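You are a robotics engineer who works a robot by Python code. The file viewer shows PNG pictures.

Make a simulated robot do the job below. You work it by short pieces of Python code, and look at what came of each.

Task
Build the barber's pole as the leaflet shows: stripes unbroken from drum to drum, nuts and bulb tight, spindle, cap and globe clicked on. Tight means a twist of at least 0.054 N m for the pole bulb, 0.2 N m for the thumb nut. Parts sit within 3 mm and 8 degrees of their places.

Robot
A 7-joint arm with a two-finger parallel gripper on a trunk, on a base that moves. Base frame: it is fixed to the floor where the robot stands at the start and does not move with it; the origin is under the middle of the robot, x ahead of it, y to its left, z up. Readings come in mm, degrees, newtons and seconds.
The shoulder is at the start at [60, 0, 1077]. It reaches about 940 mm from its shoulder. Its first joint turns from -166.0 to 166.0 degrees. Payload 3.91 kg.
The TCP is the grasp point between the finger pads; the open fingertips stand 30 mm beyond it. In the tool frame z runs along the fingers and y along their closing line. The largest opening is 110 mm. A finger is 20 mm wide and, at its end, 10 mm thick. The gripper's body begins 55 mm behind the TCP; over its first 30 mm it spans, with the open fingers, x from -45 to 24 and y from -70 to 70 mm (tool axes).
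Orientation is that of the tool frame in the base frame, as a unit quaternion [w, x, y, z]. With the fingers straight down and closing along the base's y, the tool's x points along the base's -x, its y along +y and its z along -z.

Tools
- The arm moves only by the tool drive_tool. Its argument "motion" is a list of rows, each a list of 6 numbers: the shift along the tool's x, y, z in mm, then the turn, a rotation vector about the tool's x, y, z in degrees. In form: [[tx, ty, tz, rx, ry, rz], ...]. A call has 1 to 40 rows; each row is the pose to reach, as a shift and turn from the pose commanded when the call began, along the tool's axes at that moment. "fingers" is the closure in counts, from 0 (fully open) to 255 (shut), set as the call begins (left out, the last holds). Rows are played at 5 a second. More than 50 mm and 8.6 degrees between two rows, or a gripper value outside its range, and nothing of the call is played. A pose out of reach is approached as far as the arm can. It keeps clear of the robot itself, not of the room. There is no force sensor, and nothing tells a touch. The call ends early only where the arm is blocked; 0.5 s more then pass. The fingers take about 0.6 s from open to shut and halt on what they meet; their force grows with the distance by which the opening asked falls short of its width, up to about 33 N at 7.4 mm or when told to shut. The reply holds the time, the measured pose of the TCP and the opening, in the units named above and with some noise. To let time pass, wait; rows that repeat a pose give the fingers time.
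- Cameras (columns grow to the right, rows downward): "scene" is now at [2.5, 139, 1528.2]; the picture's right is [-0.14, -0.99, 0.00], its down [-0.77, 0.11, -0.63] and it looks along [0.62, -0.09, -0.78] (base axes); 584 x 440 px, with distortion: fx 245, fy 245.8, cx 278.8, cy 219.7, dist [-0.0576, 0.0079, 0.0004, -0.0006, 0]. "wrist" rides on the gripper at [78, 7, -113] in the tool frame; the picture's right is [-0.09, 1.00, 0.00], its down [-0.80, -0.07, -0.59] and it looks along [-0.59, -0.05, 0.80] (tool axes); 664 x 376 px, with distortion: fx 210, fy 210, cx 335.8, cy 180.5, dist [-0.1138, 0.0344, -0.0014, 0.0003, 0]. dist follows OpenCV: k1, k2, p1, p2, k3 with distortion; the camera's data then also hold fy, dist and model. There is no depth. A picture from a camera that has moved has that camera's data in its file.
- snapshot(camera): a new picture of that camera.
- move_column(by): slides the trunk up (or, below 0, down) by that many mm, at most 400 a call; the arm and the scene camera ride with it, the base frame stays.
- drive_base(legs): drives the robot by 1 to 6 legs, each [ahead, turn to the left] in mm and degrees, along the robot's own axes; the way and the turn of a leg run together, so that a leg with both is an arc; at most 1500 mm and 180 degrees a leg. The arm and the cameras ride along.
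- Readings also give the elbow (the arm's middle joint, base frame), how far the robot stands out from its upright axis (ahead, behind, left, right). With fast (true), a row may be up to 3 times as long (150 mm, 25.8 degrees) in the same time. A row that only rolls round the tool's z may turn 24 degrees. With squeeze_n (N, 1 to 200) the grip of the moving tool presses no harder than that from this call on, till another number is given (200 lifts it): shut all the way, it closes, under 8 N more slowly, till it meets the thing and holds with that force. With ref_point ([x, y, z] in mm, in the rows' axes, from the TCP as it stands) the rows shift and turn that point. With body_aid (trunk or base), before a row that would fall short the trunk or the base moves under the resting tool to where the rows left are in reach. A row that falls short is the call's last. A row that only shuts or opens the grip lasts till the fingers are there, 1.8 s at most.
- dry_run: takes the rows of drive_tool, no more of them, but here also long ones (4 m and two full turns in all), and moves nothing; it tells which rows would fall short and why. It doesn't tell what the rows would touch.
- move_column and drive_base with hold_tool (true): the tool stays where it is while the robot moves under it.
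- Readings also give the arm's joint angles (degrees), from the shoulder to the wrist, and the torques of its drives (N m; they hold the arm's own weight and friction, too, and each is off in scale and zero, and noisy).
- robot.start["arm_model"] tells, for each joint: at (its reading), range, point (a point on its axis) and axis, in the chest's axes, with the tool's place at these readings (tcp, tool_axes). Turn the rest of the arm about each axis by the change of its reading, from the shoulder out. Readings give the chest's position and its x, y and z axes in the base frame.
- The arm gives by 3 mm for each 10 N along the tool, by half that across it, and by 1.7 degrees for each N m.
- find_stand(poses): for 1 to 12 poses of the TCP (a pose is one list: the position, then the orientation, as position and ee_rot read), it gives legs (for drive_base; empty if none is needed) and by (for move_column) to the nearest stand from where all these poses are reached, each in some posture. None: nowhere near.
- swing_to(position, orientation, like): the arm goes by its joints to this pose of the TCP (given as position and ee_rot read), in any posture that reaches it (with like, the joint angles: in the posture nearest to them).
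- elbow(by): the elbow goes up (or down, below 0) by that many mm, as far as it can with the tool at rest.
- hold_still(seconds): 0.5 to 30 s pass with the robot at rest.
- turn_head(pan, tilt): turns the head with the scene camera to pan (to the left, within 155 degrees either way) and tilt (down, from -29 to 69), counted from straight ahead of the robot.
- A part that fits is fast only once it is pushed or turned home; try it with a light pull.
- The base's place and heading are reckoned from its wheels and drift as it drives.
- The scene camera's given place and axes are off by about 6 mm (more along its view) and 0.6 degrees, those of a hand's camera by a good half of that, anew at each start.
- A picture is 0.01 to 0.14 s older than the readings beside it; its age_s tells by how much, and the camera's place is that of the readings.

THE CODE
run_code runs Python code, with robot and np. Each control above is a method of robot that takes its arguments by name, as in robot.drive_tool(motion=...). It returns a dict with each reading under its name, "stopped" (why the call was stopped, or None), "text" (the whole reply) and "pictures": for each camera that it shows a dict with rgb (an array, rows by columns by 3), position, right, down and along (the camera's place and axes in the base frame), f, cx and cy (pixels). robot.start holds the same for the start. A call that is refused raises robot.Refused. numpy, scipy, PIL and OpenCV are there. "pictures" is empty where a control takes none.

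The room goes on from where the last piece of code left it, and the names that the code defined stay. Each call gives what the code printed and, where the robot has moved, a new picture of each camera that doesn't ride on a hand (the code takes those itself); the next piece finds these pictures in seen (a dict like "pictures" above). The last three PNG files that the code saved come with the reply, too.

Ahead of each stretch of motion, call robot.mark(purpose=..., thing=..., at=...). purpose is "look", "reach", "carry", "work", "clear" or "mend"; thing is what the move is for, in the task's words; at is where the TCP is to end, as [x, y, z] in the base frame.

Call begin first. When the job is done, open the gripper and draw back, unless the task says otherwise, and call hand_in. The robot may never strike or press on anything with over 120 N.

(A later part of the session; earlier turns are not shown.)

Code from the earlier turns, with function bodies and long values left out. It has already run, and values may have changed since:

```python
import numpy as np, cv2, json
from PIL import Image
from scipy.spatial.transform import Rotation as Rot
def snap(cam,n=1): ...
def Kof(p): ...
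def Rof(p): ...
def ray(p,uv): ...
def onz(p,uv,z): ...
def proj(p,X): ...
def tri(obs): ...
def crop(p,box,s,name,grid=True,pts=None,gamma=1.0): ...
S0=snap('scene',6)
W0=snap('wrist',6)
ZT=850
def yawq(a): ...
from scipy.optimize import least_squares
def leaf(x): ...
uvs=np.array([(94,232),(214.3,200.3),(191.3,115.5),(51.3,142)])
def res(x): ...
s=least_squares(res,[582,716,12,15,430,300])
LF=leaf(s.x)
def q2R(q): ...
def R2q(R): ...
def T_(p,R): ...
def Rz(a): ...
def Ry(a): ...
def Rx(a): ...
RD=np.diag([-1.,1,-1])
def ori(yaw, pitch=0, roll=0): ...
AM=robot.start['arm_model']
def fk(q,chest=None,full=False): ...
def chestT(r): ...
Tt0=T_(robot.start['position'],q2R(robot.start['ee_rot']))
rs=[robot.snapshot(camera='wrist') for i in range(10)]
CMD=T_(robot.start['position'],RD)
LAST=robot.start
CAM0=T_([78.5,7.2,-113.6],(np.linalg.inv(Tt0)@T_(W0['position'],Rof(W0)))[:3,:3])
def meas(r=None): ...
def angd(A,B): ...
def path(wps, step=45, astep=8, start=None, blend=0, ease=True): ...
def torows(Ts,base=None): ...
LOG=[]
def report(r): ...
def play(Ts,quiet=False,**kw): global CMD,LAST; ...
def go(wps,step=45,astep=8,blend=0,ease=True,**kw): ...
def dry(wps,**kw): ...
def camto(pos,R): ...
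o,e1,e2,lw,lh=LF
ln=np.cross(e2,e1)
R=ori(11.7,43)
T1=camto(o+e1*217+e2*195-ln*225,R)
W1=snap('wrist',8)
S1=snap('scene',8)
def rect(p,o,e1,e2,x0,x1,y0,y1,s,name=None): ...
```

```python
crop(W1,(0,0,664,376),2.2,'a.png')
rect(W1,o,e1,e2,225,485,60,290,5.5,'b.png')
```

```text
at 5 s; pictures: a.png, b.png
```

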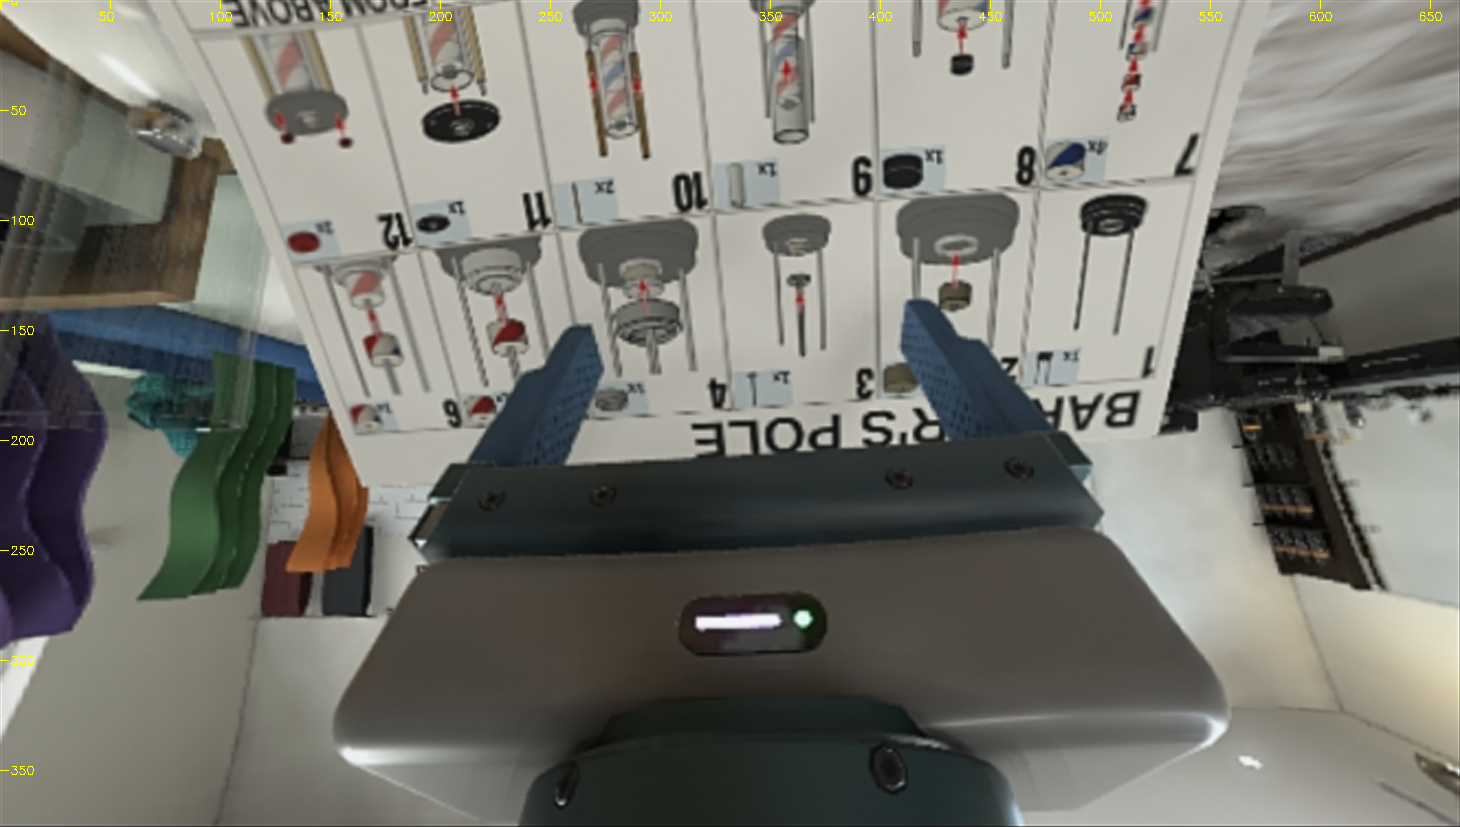

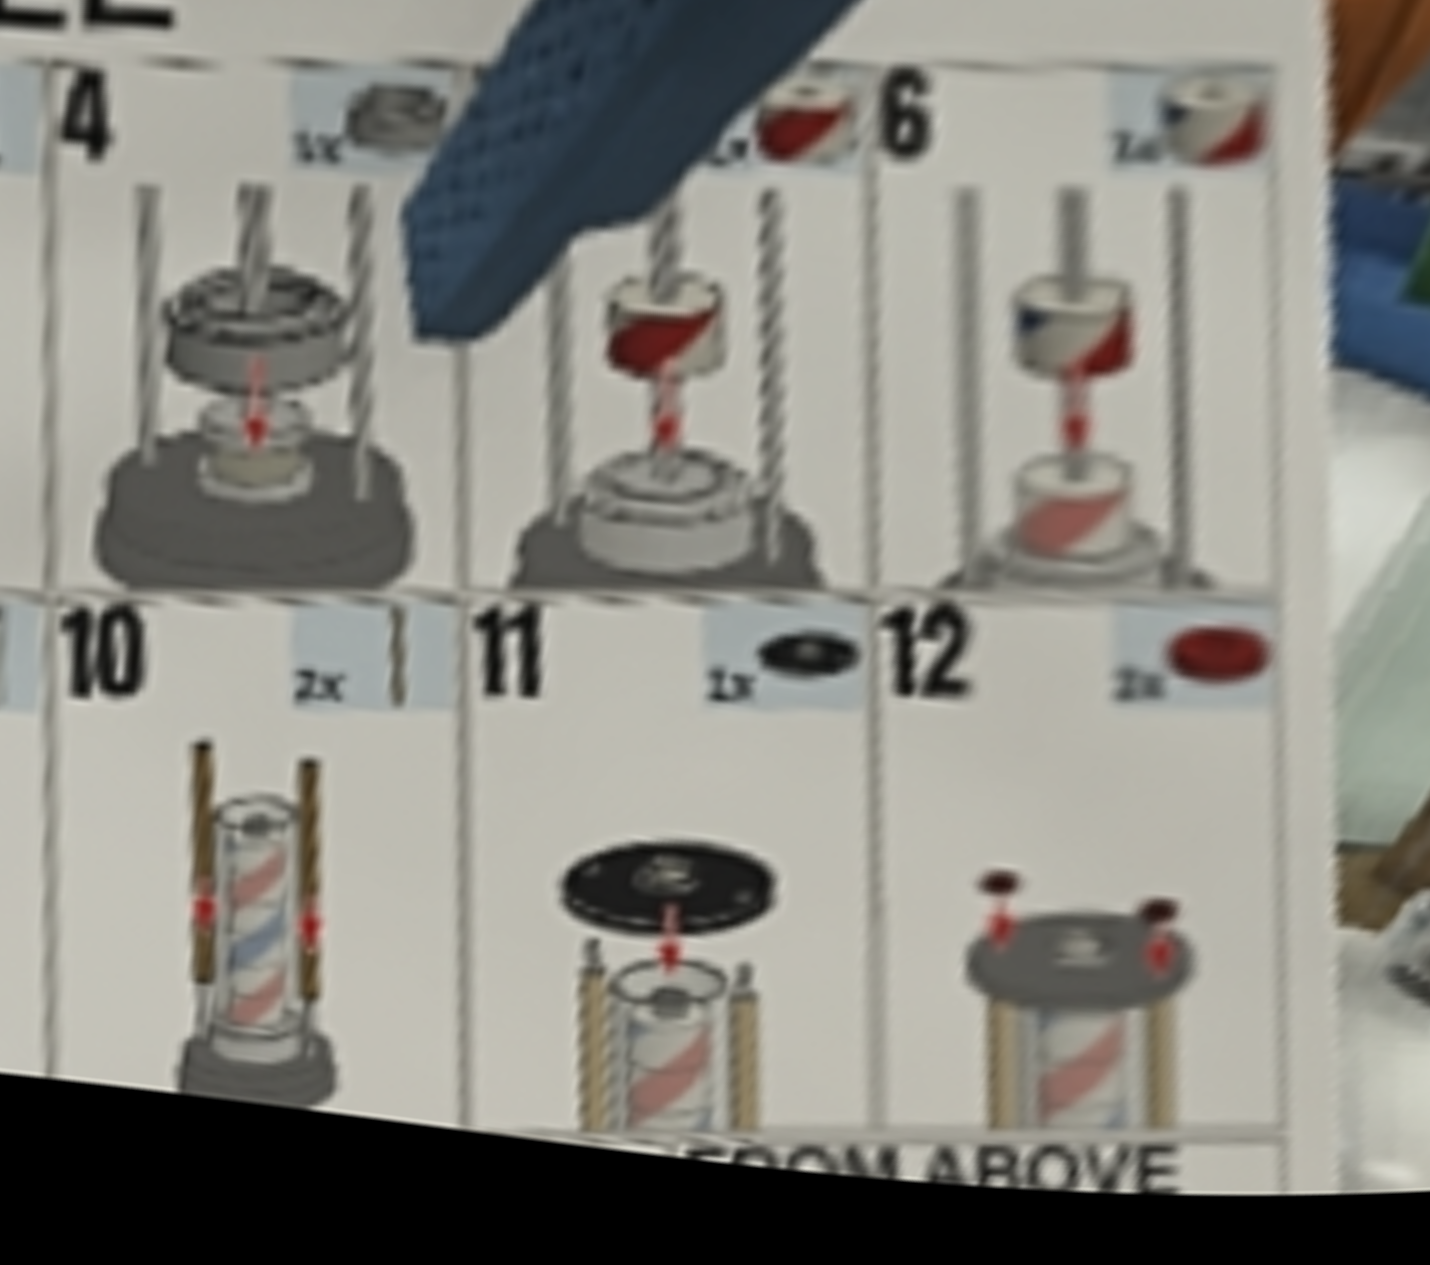

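```python
print(tri([(S0,(51.3,142)),(W1,(526,197.5))]))
print(tri([(S0,(80.7,173.3)),(W1,(506,98))]))
print(tri([(S0,(172.9,172)),(W1,(209.5,55))]))
print(tri([(S0,(196,124+30.5)),(W1,(137.7,110))]))
print(tri([(S0,(99.5,159)),(W1,(434,135))]))
print(tri([(S0,(172.9,172)),(W0,(593.5,256.5))]))
print(tri([(S0,(195,193.3)),(W0,(549,225.3))]))
```

```text
(array([ 730.56,  744.98, 1122.26]), [array([ 0.1, -0.1]), array([ 0.3, -0.2])])
(array([ 696.19,  703.34, 1016.84]), [array([0.2, 0.7]), array([-0.7,  2.1])])
(array([688.2 , 406.39, 990.1 ]), [array([0. , 0.5]), array([0.1, 2.1])])
(array([ 729.11,  323.22, 1019.94]), [array([0.3, 1.1]), array([1.5, 3.9])])
(array([ 737.91,  639.68, 1040.16]), [array([ 0.8, -0.5]), array([ 2.6, -1. ])])
(array([714.55, 416.96, 969.06]), [array([-0. ,  0.6]), array([0.1, 0.8])])
(array([681.83, 357.84, 887.51]), [array([-0. ,  0.5]), array([0. , 0.7])])
at 5 s; pictures: none, as the robot has not moved
```

```python
R=ori(11.7,20); T2=camto([515,490,1085],R); print(T2[:3,3])
robot.mark(purpose='look',thing='leaflet',at=T2[:3,3].tolist())
r=go(T2)
W2=snap('wrist',8)
o2=o-ln*14
rect(W2,o2,e1,e2,0,230,-20,210,6,'a.png')
rect(W2,o2,e1,e2,210,450,-20,210,6,'b.png')
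crop(W2,(0,0,664,376),2.2,'c.png')
```

```text
[ 626.74  505.79 1005.1 ]
t 6.2 pos [ 627.6  504.6 1004.7] err [ 0.86 -1.19 -0.4 ] aerr [ 0.07 -0.13 -0.15] grip 110.0 stopped None
  q [-42.9, 60.6, 5.0, 41.1, -17.4, 62.3, 39.2] tau [-0.2, -28.44, 0.94, -9.08, -0.29, -0.37, 0.13] chest [1.4, -0.5, 1077.6] elbow [313.2, 240.5, 1228.8]
at 6 s; pictures: scene, a.png, b.png, c.png
```

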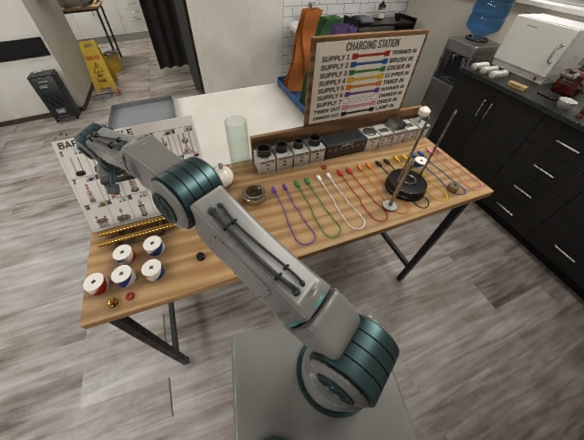

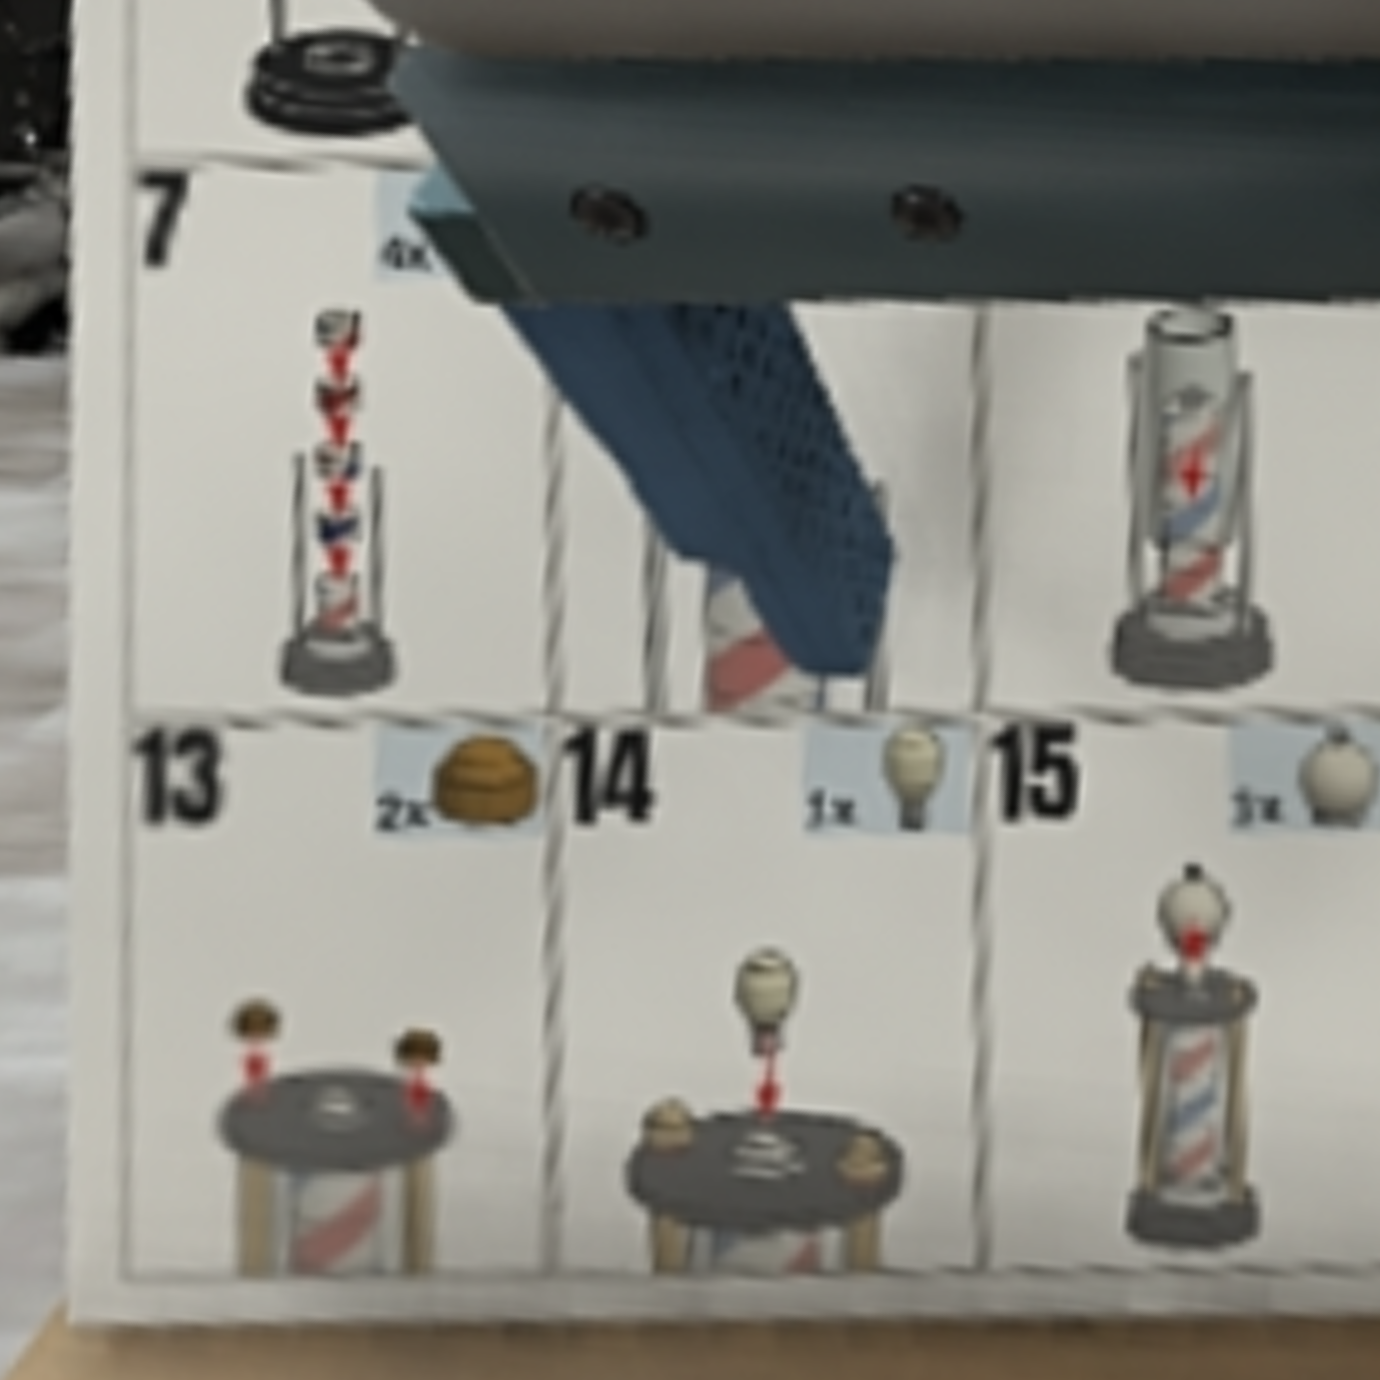

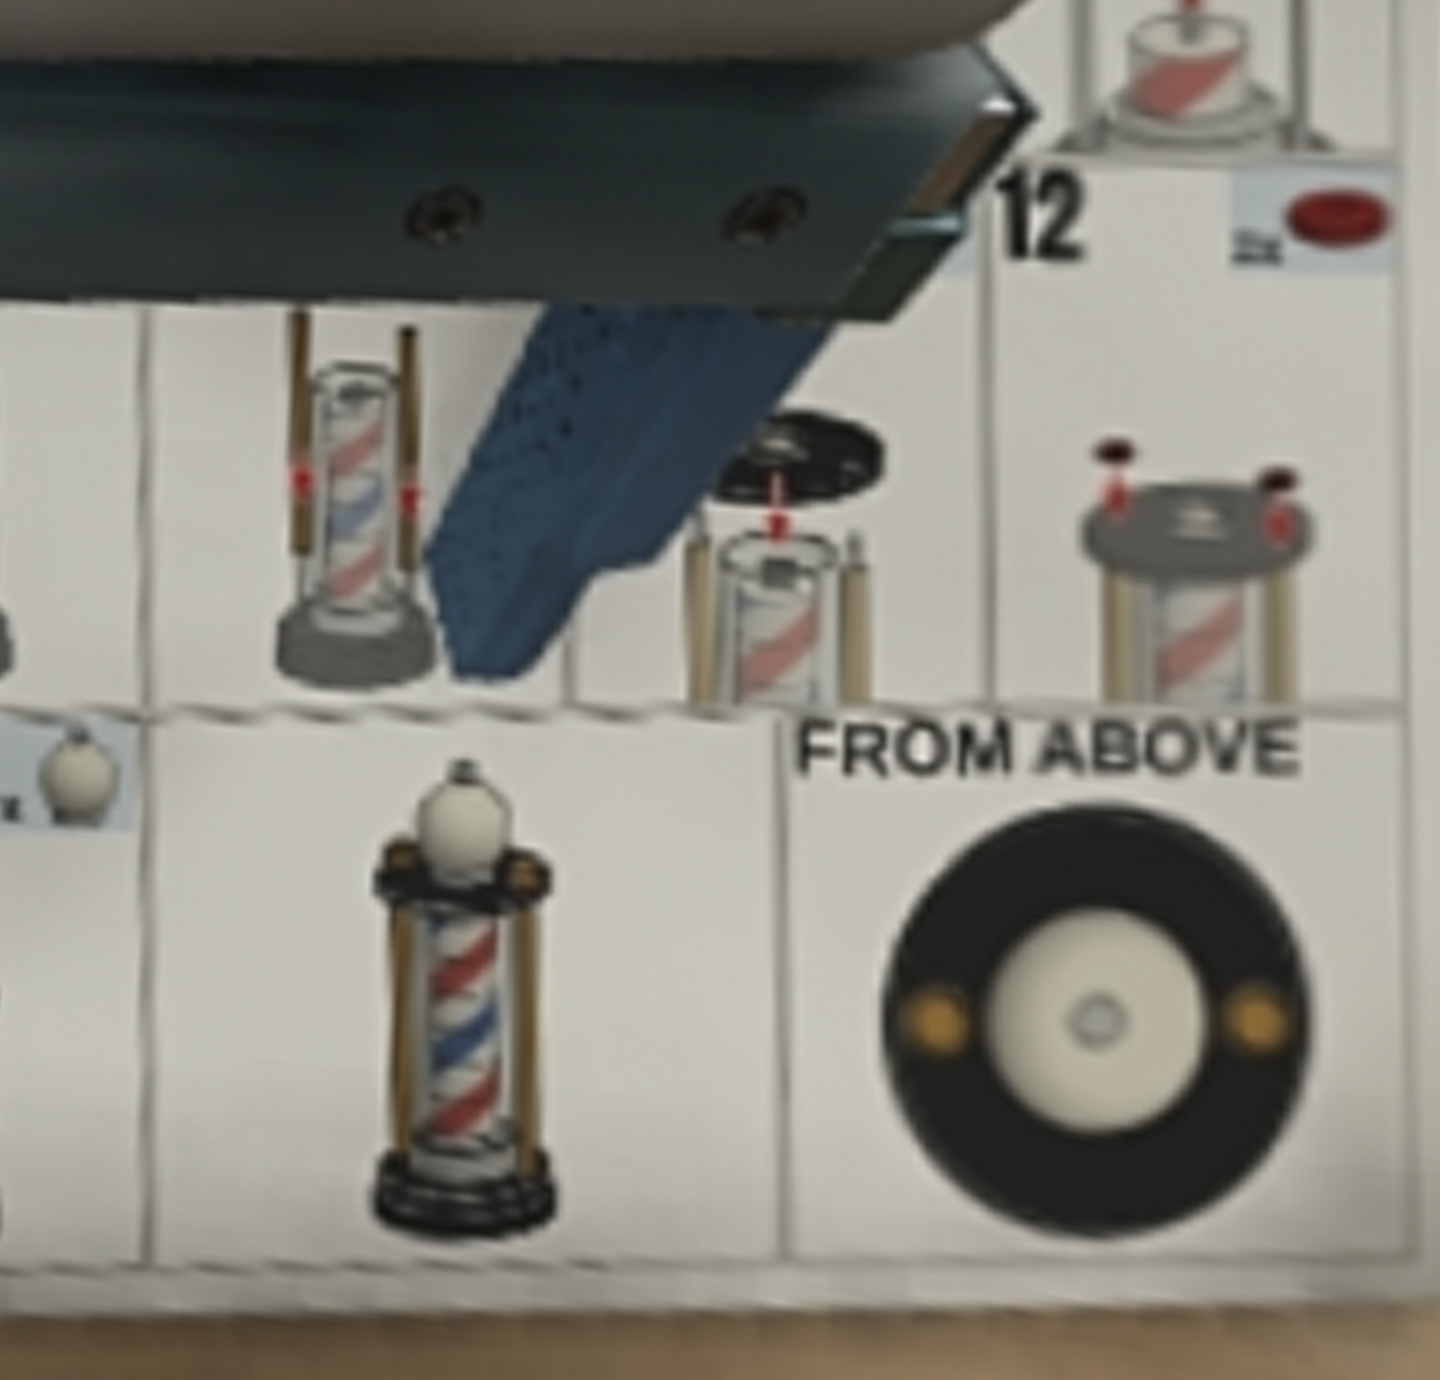

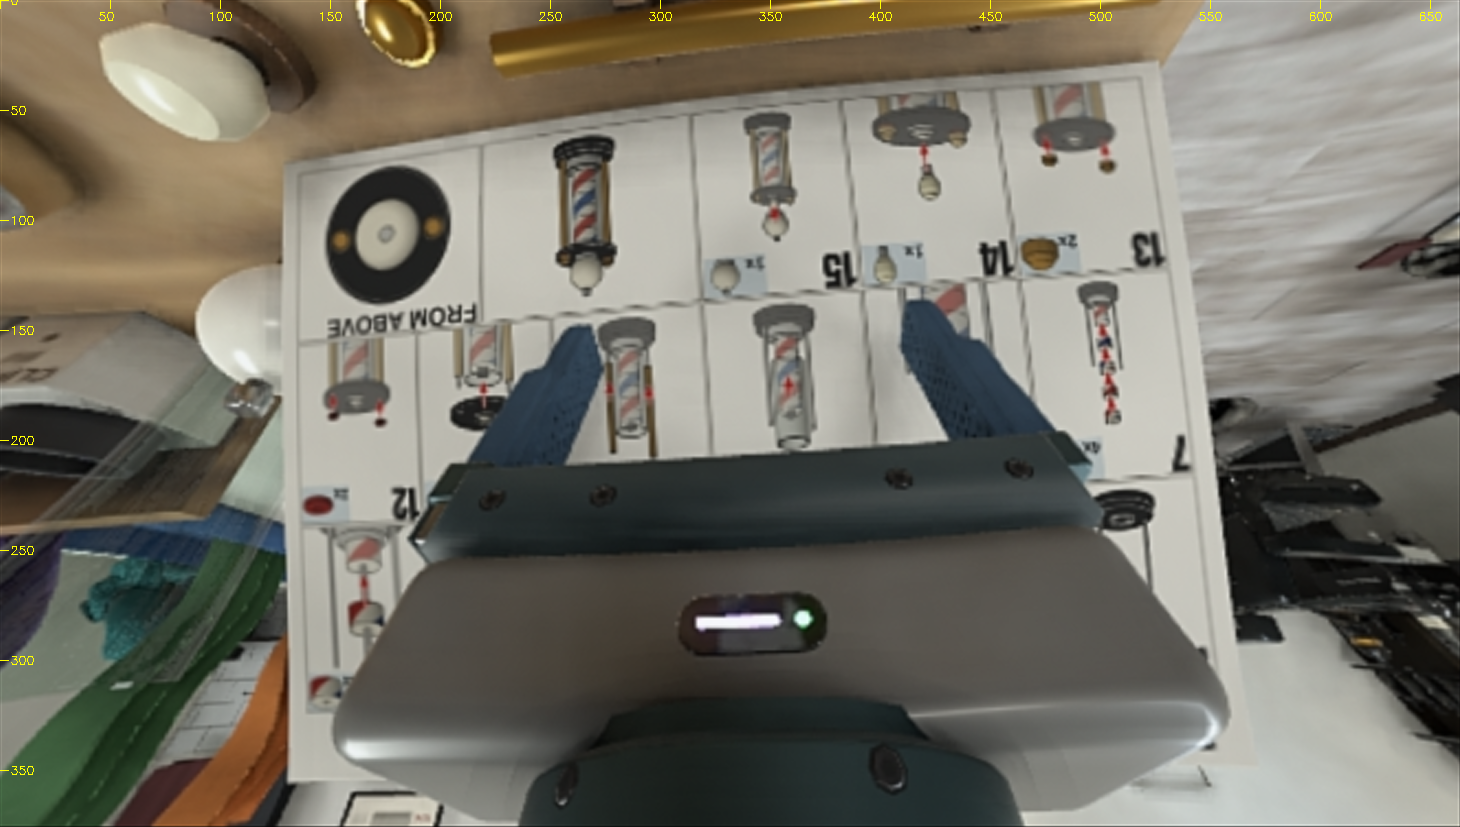

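```python
R=ori(11.7,10); T3=camto([280,500,1105],R); print(T3[:3,3])
robot.mark(purpose='look',thing='drums',at=T3[:3,3].tolist())
r=go(T3)
W3=snap('wrist',8)
crop(W3,(0,0,664,376),2.2,'a.png')
crop(W3,(200,0,500,220),5,'b.png')
```

```text
[ 376.48  512.63 1006.76]
t 8.1 pos [ 376.7  514.9 1006.7] err [ 0.22  2.27 -0.06] aerr [ 0.04 -0.14 -0.17] grip 110.0 stopped None
  q [-55.7, 37.6, 7.9, 83.6, -15.7, 53.7, 58.9] tau [-0.04, -21.85, 1.97, -8.34, -0.08, -0.08, 0.08] chest [1.4, -0.5, 1077.4] elbow [203.9, 217.0, 1354.2]
at 8 s; pictures: scene, a.png, b.png
```

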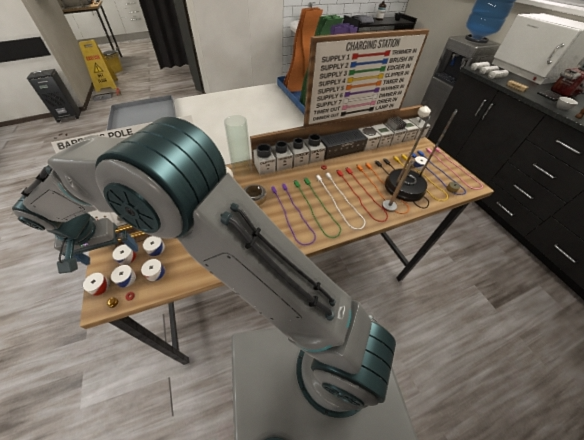

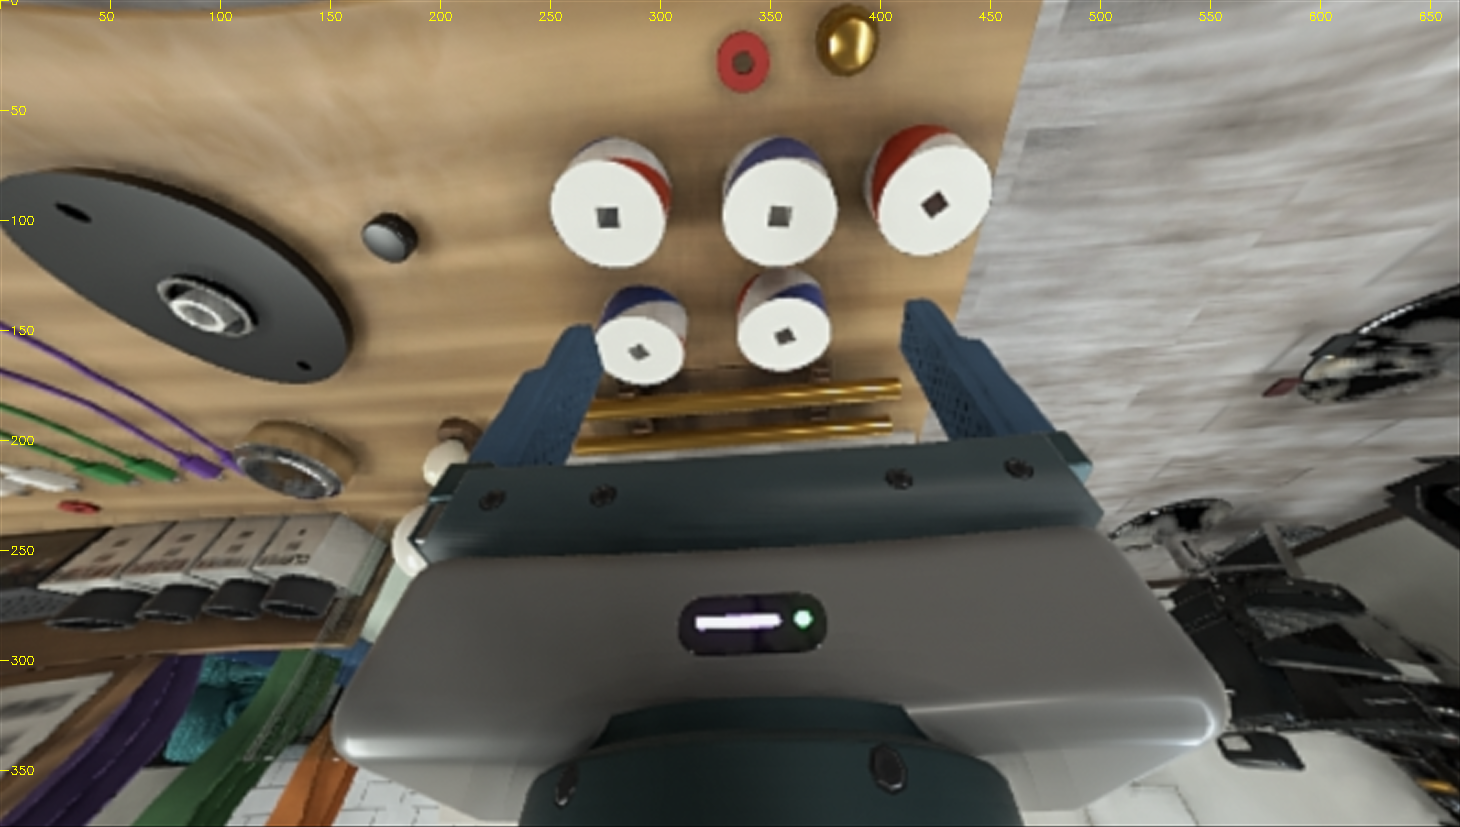

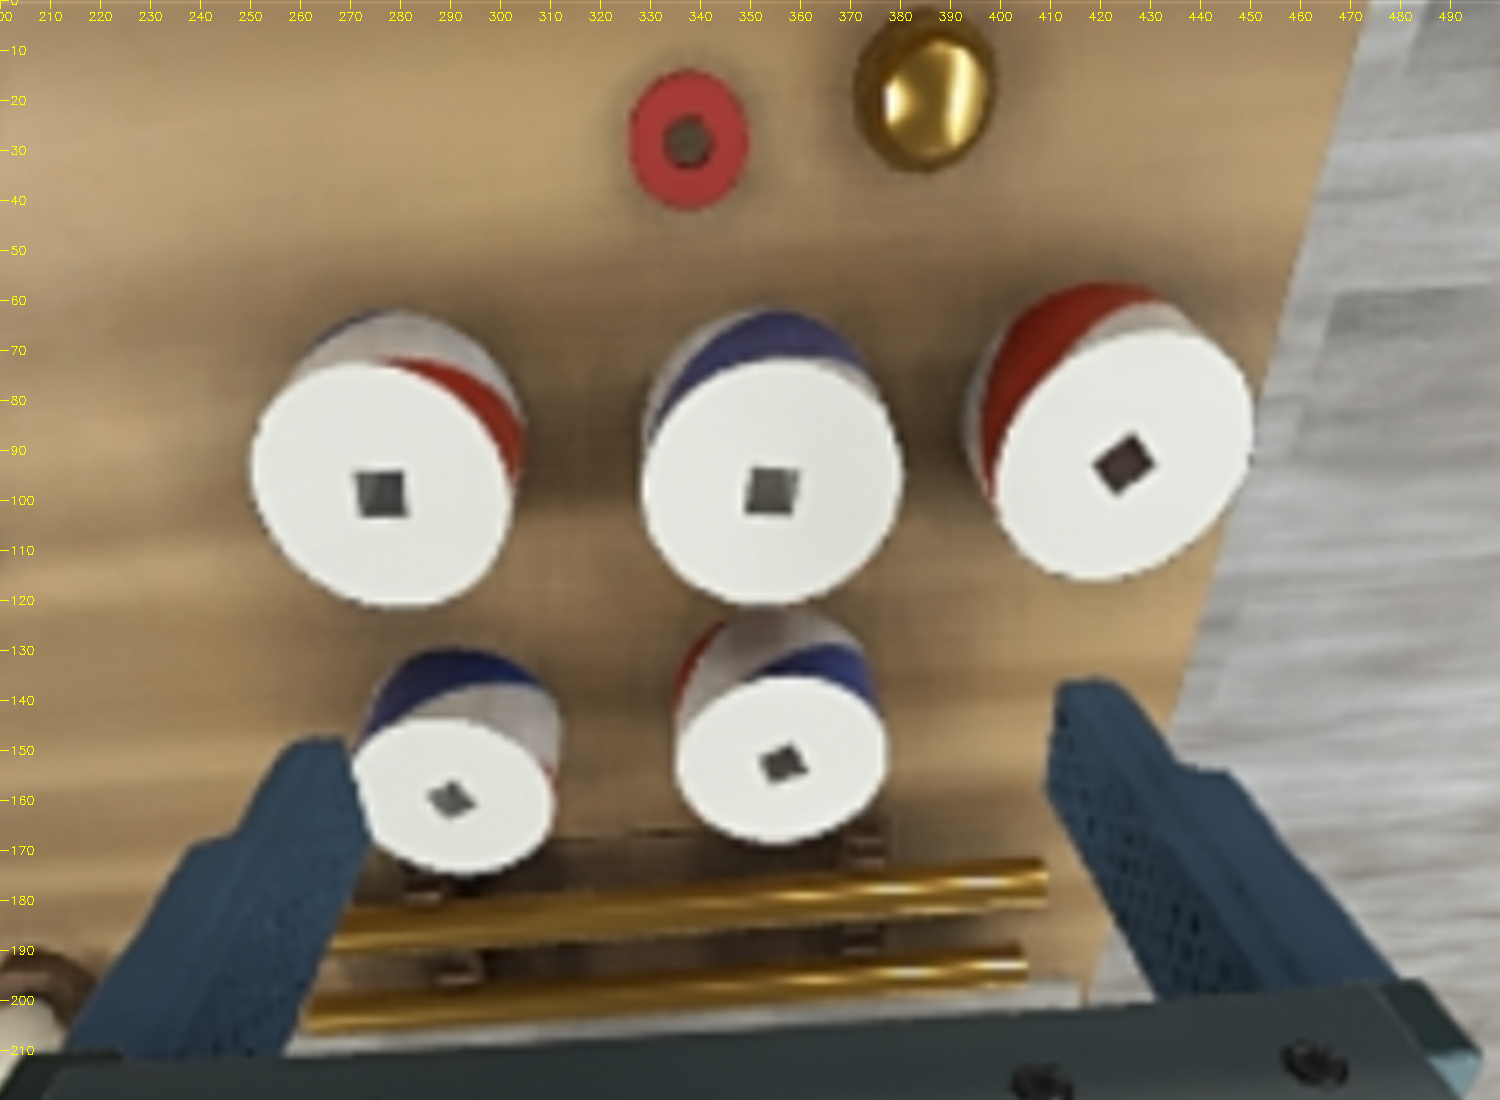

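```python
from scipy.ndimage import map_coordinates, gaussian_filter1d
DW={'A':((93.2,281.7),(424.7,92.6)),'B':((121.1,273.3),(354.4,98.2)),'C':((151.1,267.3),(276.3,98.8)),'D':((121.8,252),(356.6,152.7)),'E':((152.2,243),(290.2,160))}
for k,(a,b) in DW.items(): print(k,tri([(S0,a),(W3,b)]))
print('washer',tri([(S0,(130.2,296)),(W3,(337.4,28.2))]))
print('washer2',tri([(S0,(323.5,167)),(W3,(35.5,230.5))]))
print('plate hole',tri([(S0,(250.5,249.3)),(W0,(517.2,146)),(W3,(33,96.5))]))
print('plate hole',tri([(S0,(234,224.7)),(W0,(518.6,183.2)),(W3,(138,166.3))]))
def samp(p,uv,ch=None):
    im=p['rgb'].astype(np.float32)
    return np.stack([map_coordinates(im[...,c],[uv[...,1],uv[...,0]],order=1,mode='nearest') for c in range(3)],-1)
def circ(c,r,ang,ax=None):
    a=np.radians(ang); P=np.stack([np.cos(a)*r,np.sin(a)*r,0*a*r],-1)
    return np.array(c)+(P if ax is None else P@ax.T)
def edges(p,c,r,ang,w=4,fun=None,sign=0,ax=None,thr=0):
    # strongest radial edge near a guessed circle; returns pixel points
    rr=np.linspace(r-w,r+w,81); out=[]
    for a in ang:
        uv=proj(p,circ(c,rr,np.full(81,a),ax)); col=samp(p,uv)
        pl=np.linalg.norm(uv[-1]-uv[0])/80
        if fun is None:
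            g=np.linalg.norm(gaussian_filter1d(col,0.6/pl,axis=0,order=1,mode='nearest'),axis=1)/pl
        else:
            g=gaussian_filter1d(fun(col),0.6/pl,order=1,mode='nearest')/pl; g=np.abs(g) if sign==0 else g*sign
        i=np.argmax(g)
        if 2<i<78 and g[i]>thr and 0<uv[i,0]<p['rgb'].shape[1]-1 and 0<uv[i,1]<p['rgb'].shape[0]-1: out.append(uv[i])
    return np.array(out)
def fitc(p,uv,z,c0,r0,fixr=False):
    P=onz(p,uv,z)[:,:2]
    f=lambda x:np.linalg.norm(P-x[:2],axis=1)-(r0 if fixr else x[2])
    s=least_squares(f,[c0[0],c0[1],r0],loss='soft_l1',f_scale=0.3); return s.x,np.median(np.abs(s.fun))
blue=lambda c:c[...,2]
DR={}
for k,(a,b) in DW.items():
    c=onz(W3,b,891); uv=edges(W3,c,28.5,np.arange(0,360,6),5,blue,-1); x,e=fitc(W3,uv,891,c,29); print(k,c,x,e); DR[k]=np.r_[x[:2],891]
def unwrap(p,c,r,h,name=None,s=3):
    A,Z=np.meshgrid(np.arange(0,360,1/s),np.arange(4,-h-4,-0.25))
    P=circ(c,r,A); P[...,2]+=Z
    im=samp(p,proj(p,P).reshape(A.shape+(2,)))
    n=P-np.array(c); n[...,2]=0; vis=((p['position']-P)*n).sum(-1)>0
    im[~vis]=40; im=im.astype(np.uint8).copy()
    for a in range(0,360,30): cv2.line(im,(a*s,0),(a*s,8),(255,255,0),1); cv2.putText(im,str(a),(a*s,20),0,0.4,(0,255,0),1)
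    return im
Image.fromarray(np.vstack([unwrap(W3,DR[k],28,40) for k in 'ABCDE'])).save('a.png')
def top(p,c,w=40,s=8,z=None,name=None,gamma=1):
    c=np.array(c,float)
    im=rect(p,c,np.array([1.,0,0]),np.array([0,1.,0]),-w,w,-w,w,s)
    if gamma!=1: im=(255*(im/255.)**gamma).astype(np.uint8)
    for d in range(-int(w//10)*10,int(w)+1,10):
        X=int((d+w)*s); cv2.line(im,(X,0),(X,6),(255,255,0),1); cv2.line(im,(0,X),(6,X),(255,255,0),1)
    cv2.circle(im,(int(w*s),int(w*s)),1,(0,255,0),-1)
    if name: Image.fromarray(im).save(name)
    return im
Image.fromarray(np.hstack([top(W3,DR[k],15,10) for k in 'ABCDE'])).save('b.png')
```

```text
A (array([342.24, 589.81, 933.21]), [array([ 1.5, -1.4]), array([ 4.8, -3.9])])
B (array([363.74, 530.47, 919.78]), [array([ 0.1, -0.4]), array([ 0.5, -1.2])])
C (array([379.06, 455.65, 906.53]), [array([ 0., -0.]), array([ 0. , -0.1])])
D (array([430.68, 544.58, 920.48]), [array([0.2, 0.8]), array([0.1, 2. ])])
E (array([462.07, 466.71, 906.03]), [array([0.2, 0.7]), array([0.2, 1.7])])
washer (array([314.4 , 511.34, 879.17]), [array([ 0.8, -1.2]), array([ 2.4, -3.6])])
washer2 (array([ 787.14, -162.86,  864.87]), [array([0.3, 0.9]), array([0.5, 1.5])])
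plate hole (array([423.08, 165.1 , 869.47]), [array([1.6, 0.3]), array([2.3, 0.3]), array([6.3, 1.3])])
plate hole (array([528.22, 214.11, 870.06]), [array([1.6, 0.3]), array([1.9, 0.3]), array([2.4, 0.4])])
A [361.95 608.24 891.  ] [361.9  608.16  27.56] 0.27085311974058435
B [377.85 534.85 891.  ] [377.76 534.81  27.6 ] 0.20202212079312254
C [386.82 452.11 891.  ] [386.81 452.02  27.49] 0.15126332957288469
D [451.09 550.81 891.  ] [451.46 550.49  27.65] 0.21938275588412104
E [472.56 464.03 891.  ] [472.79 464.13  27.44] 0.24041318164238312
at 8 s; pictures: a.png, b.png
```

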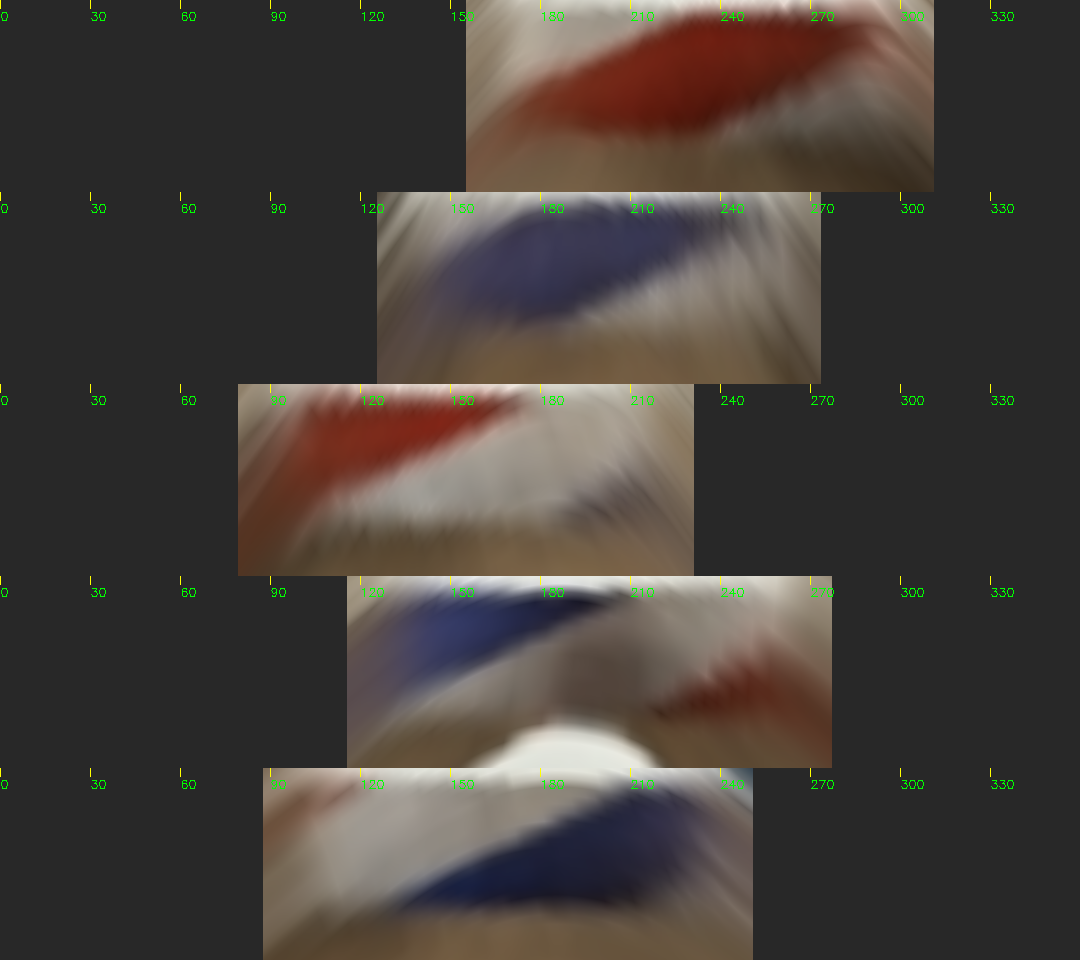

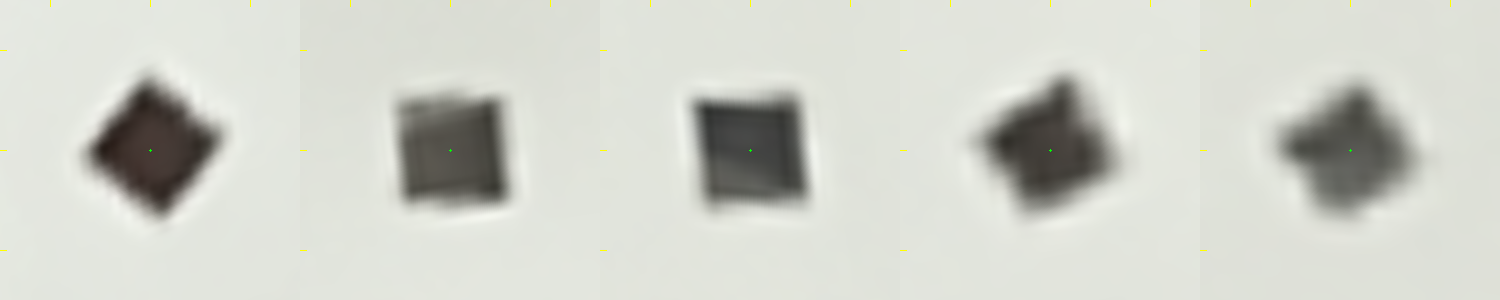

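```python
crop(S0,(70,190,290,330),7,'a.png')
crop(W3,(0,60,240,260),6,'b.png')
crop(S0,(40,105,230,240),8,'c.png')
```

```text
at 8 s; pictures: a.png, b.png, c.png
```

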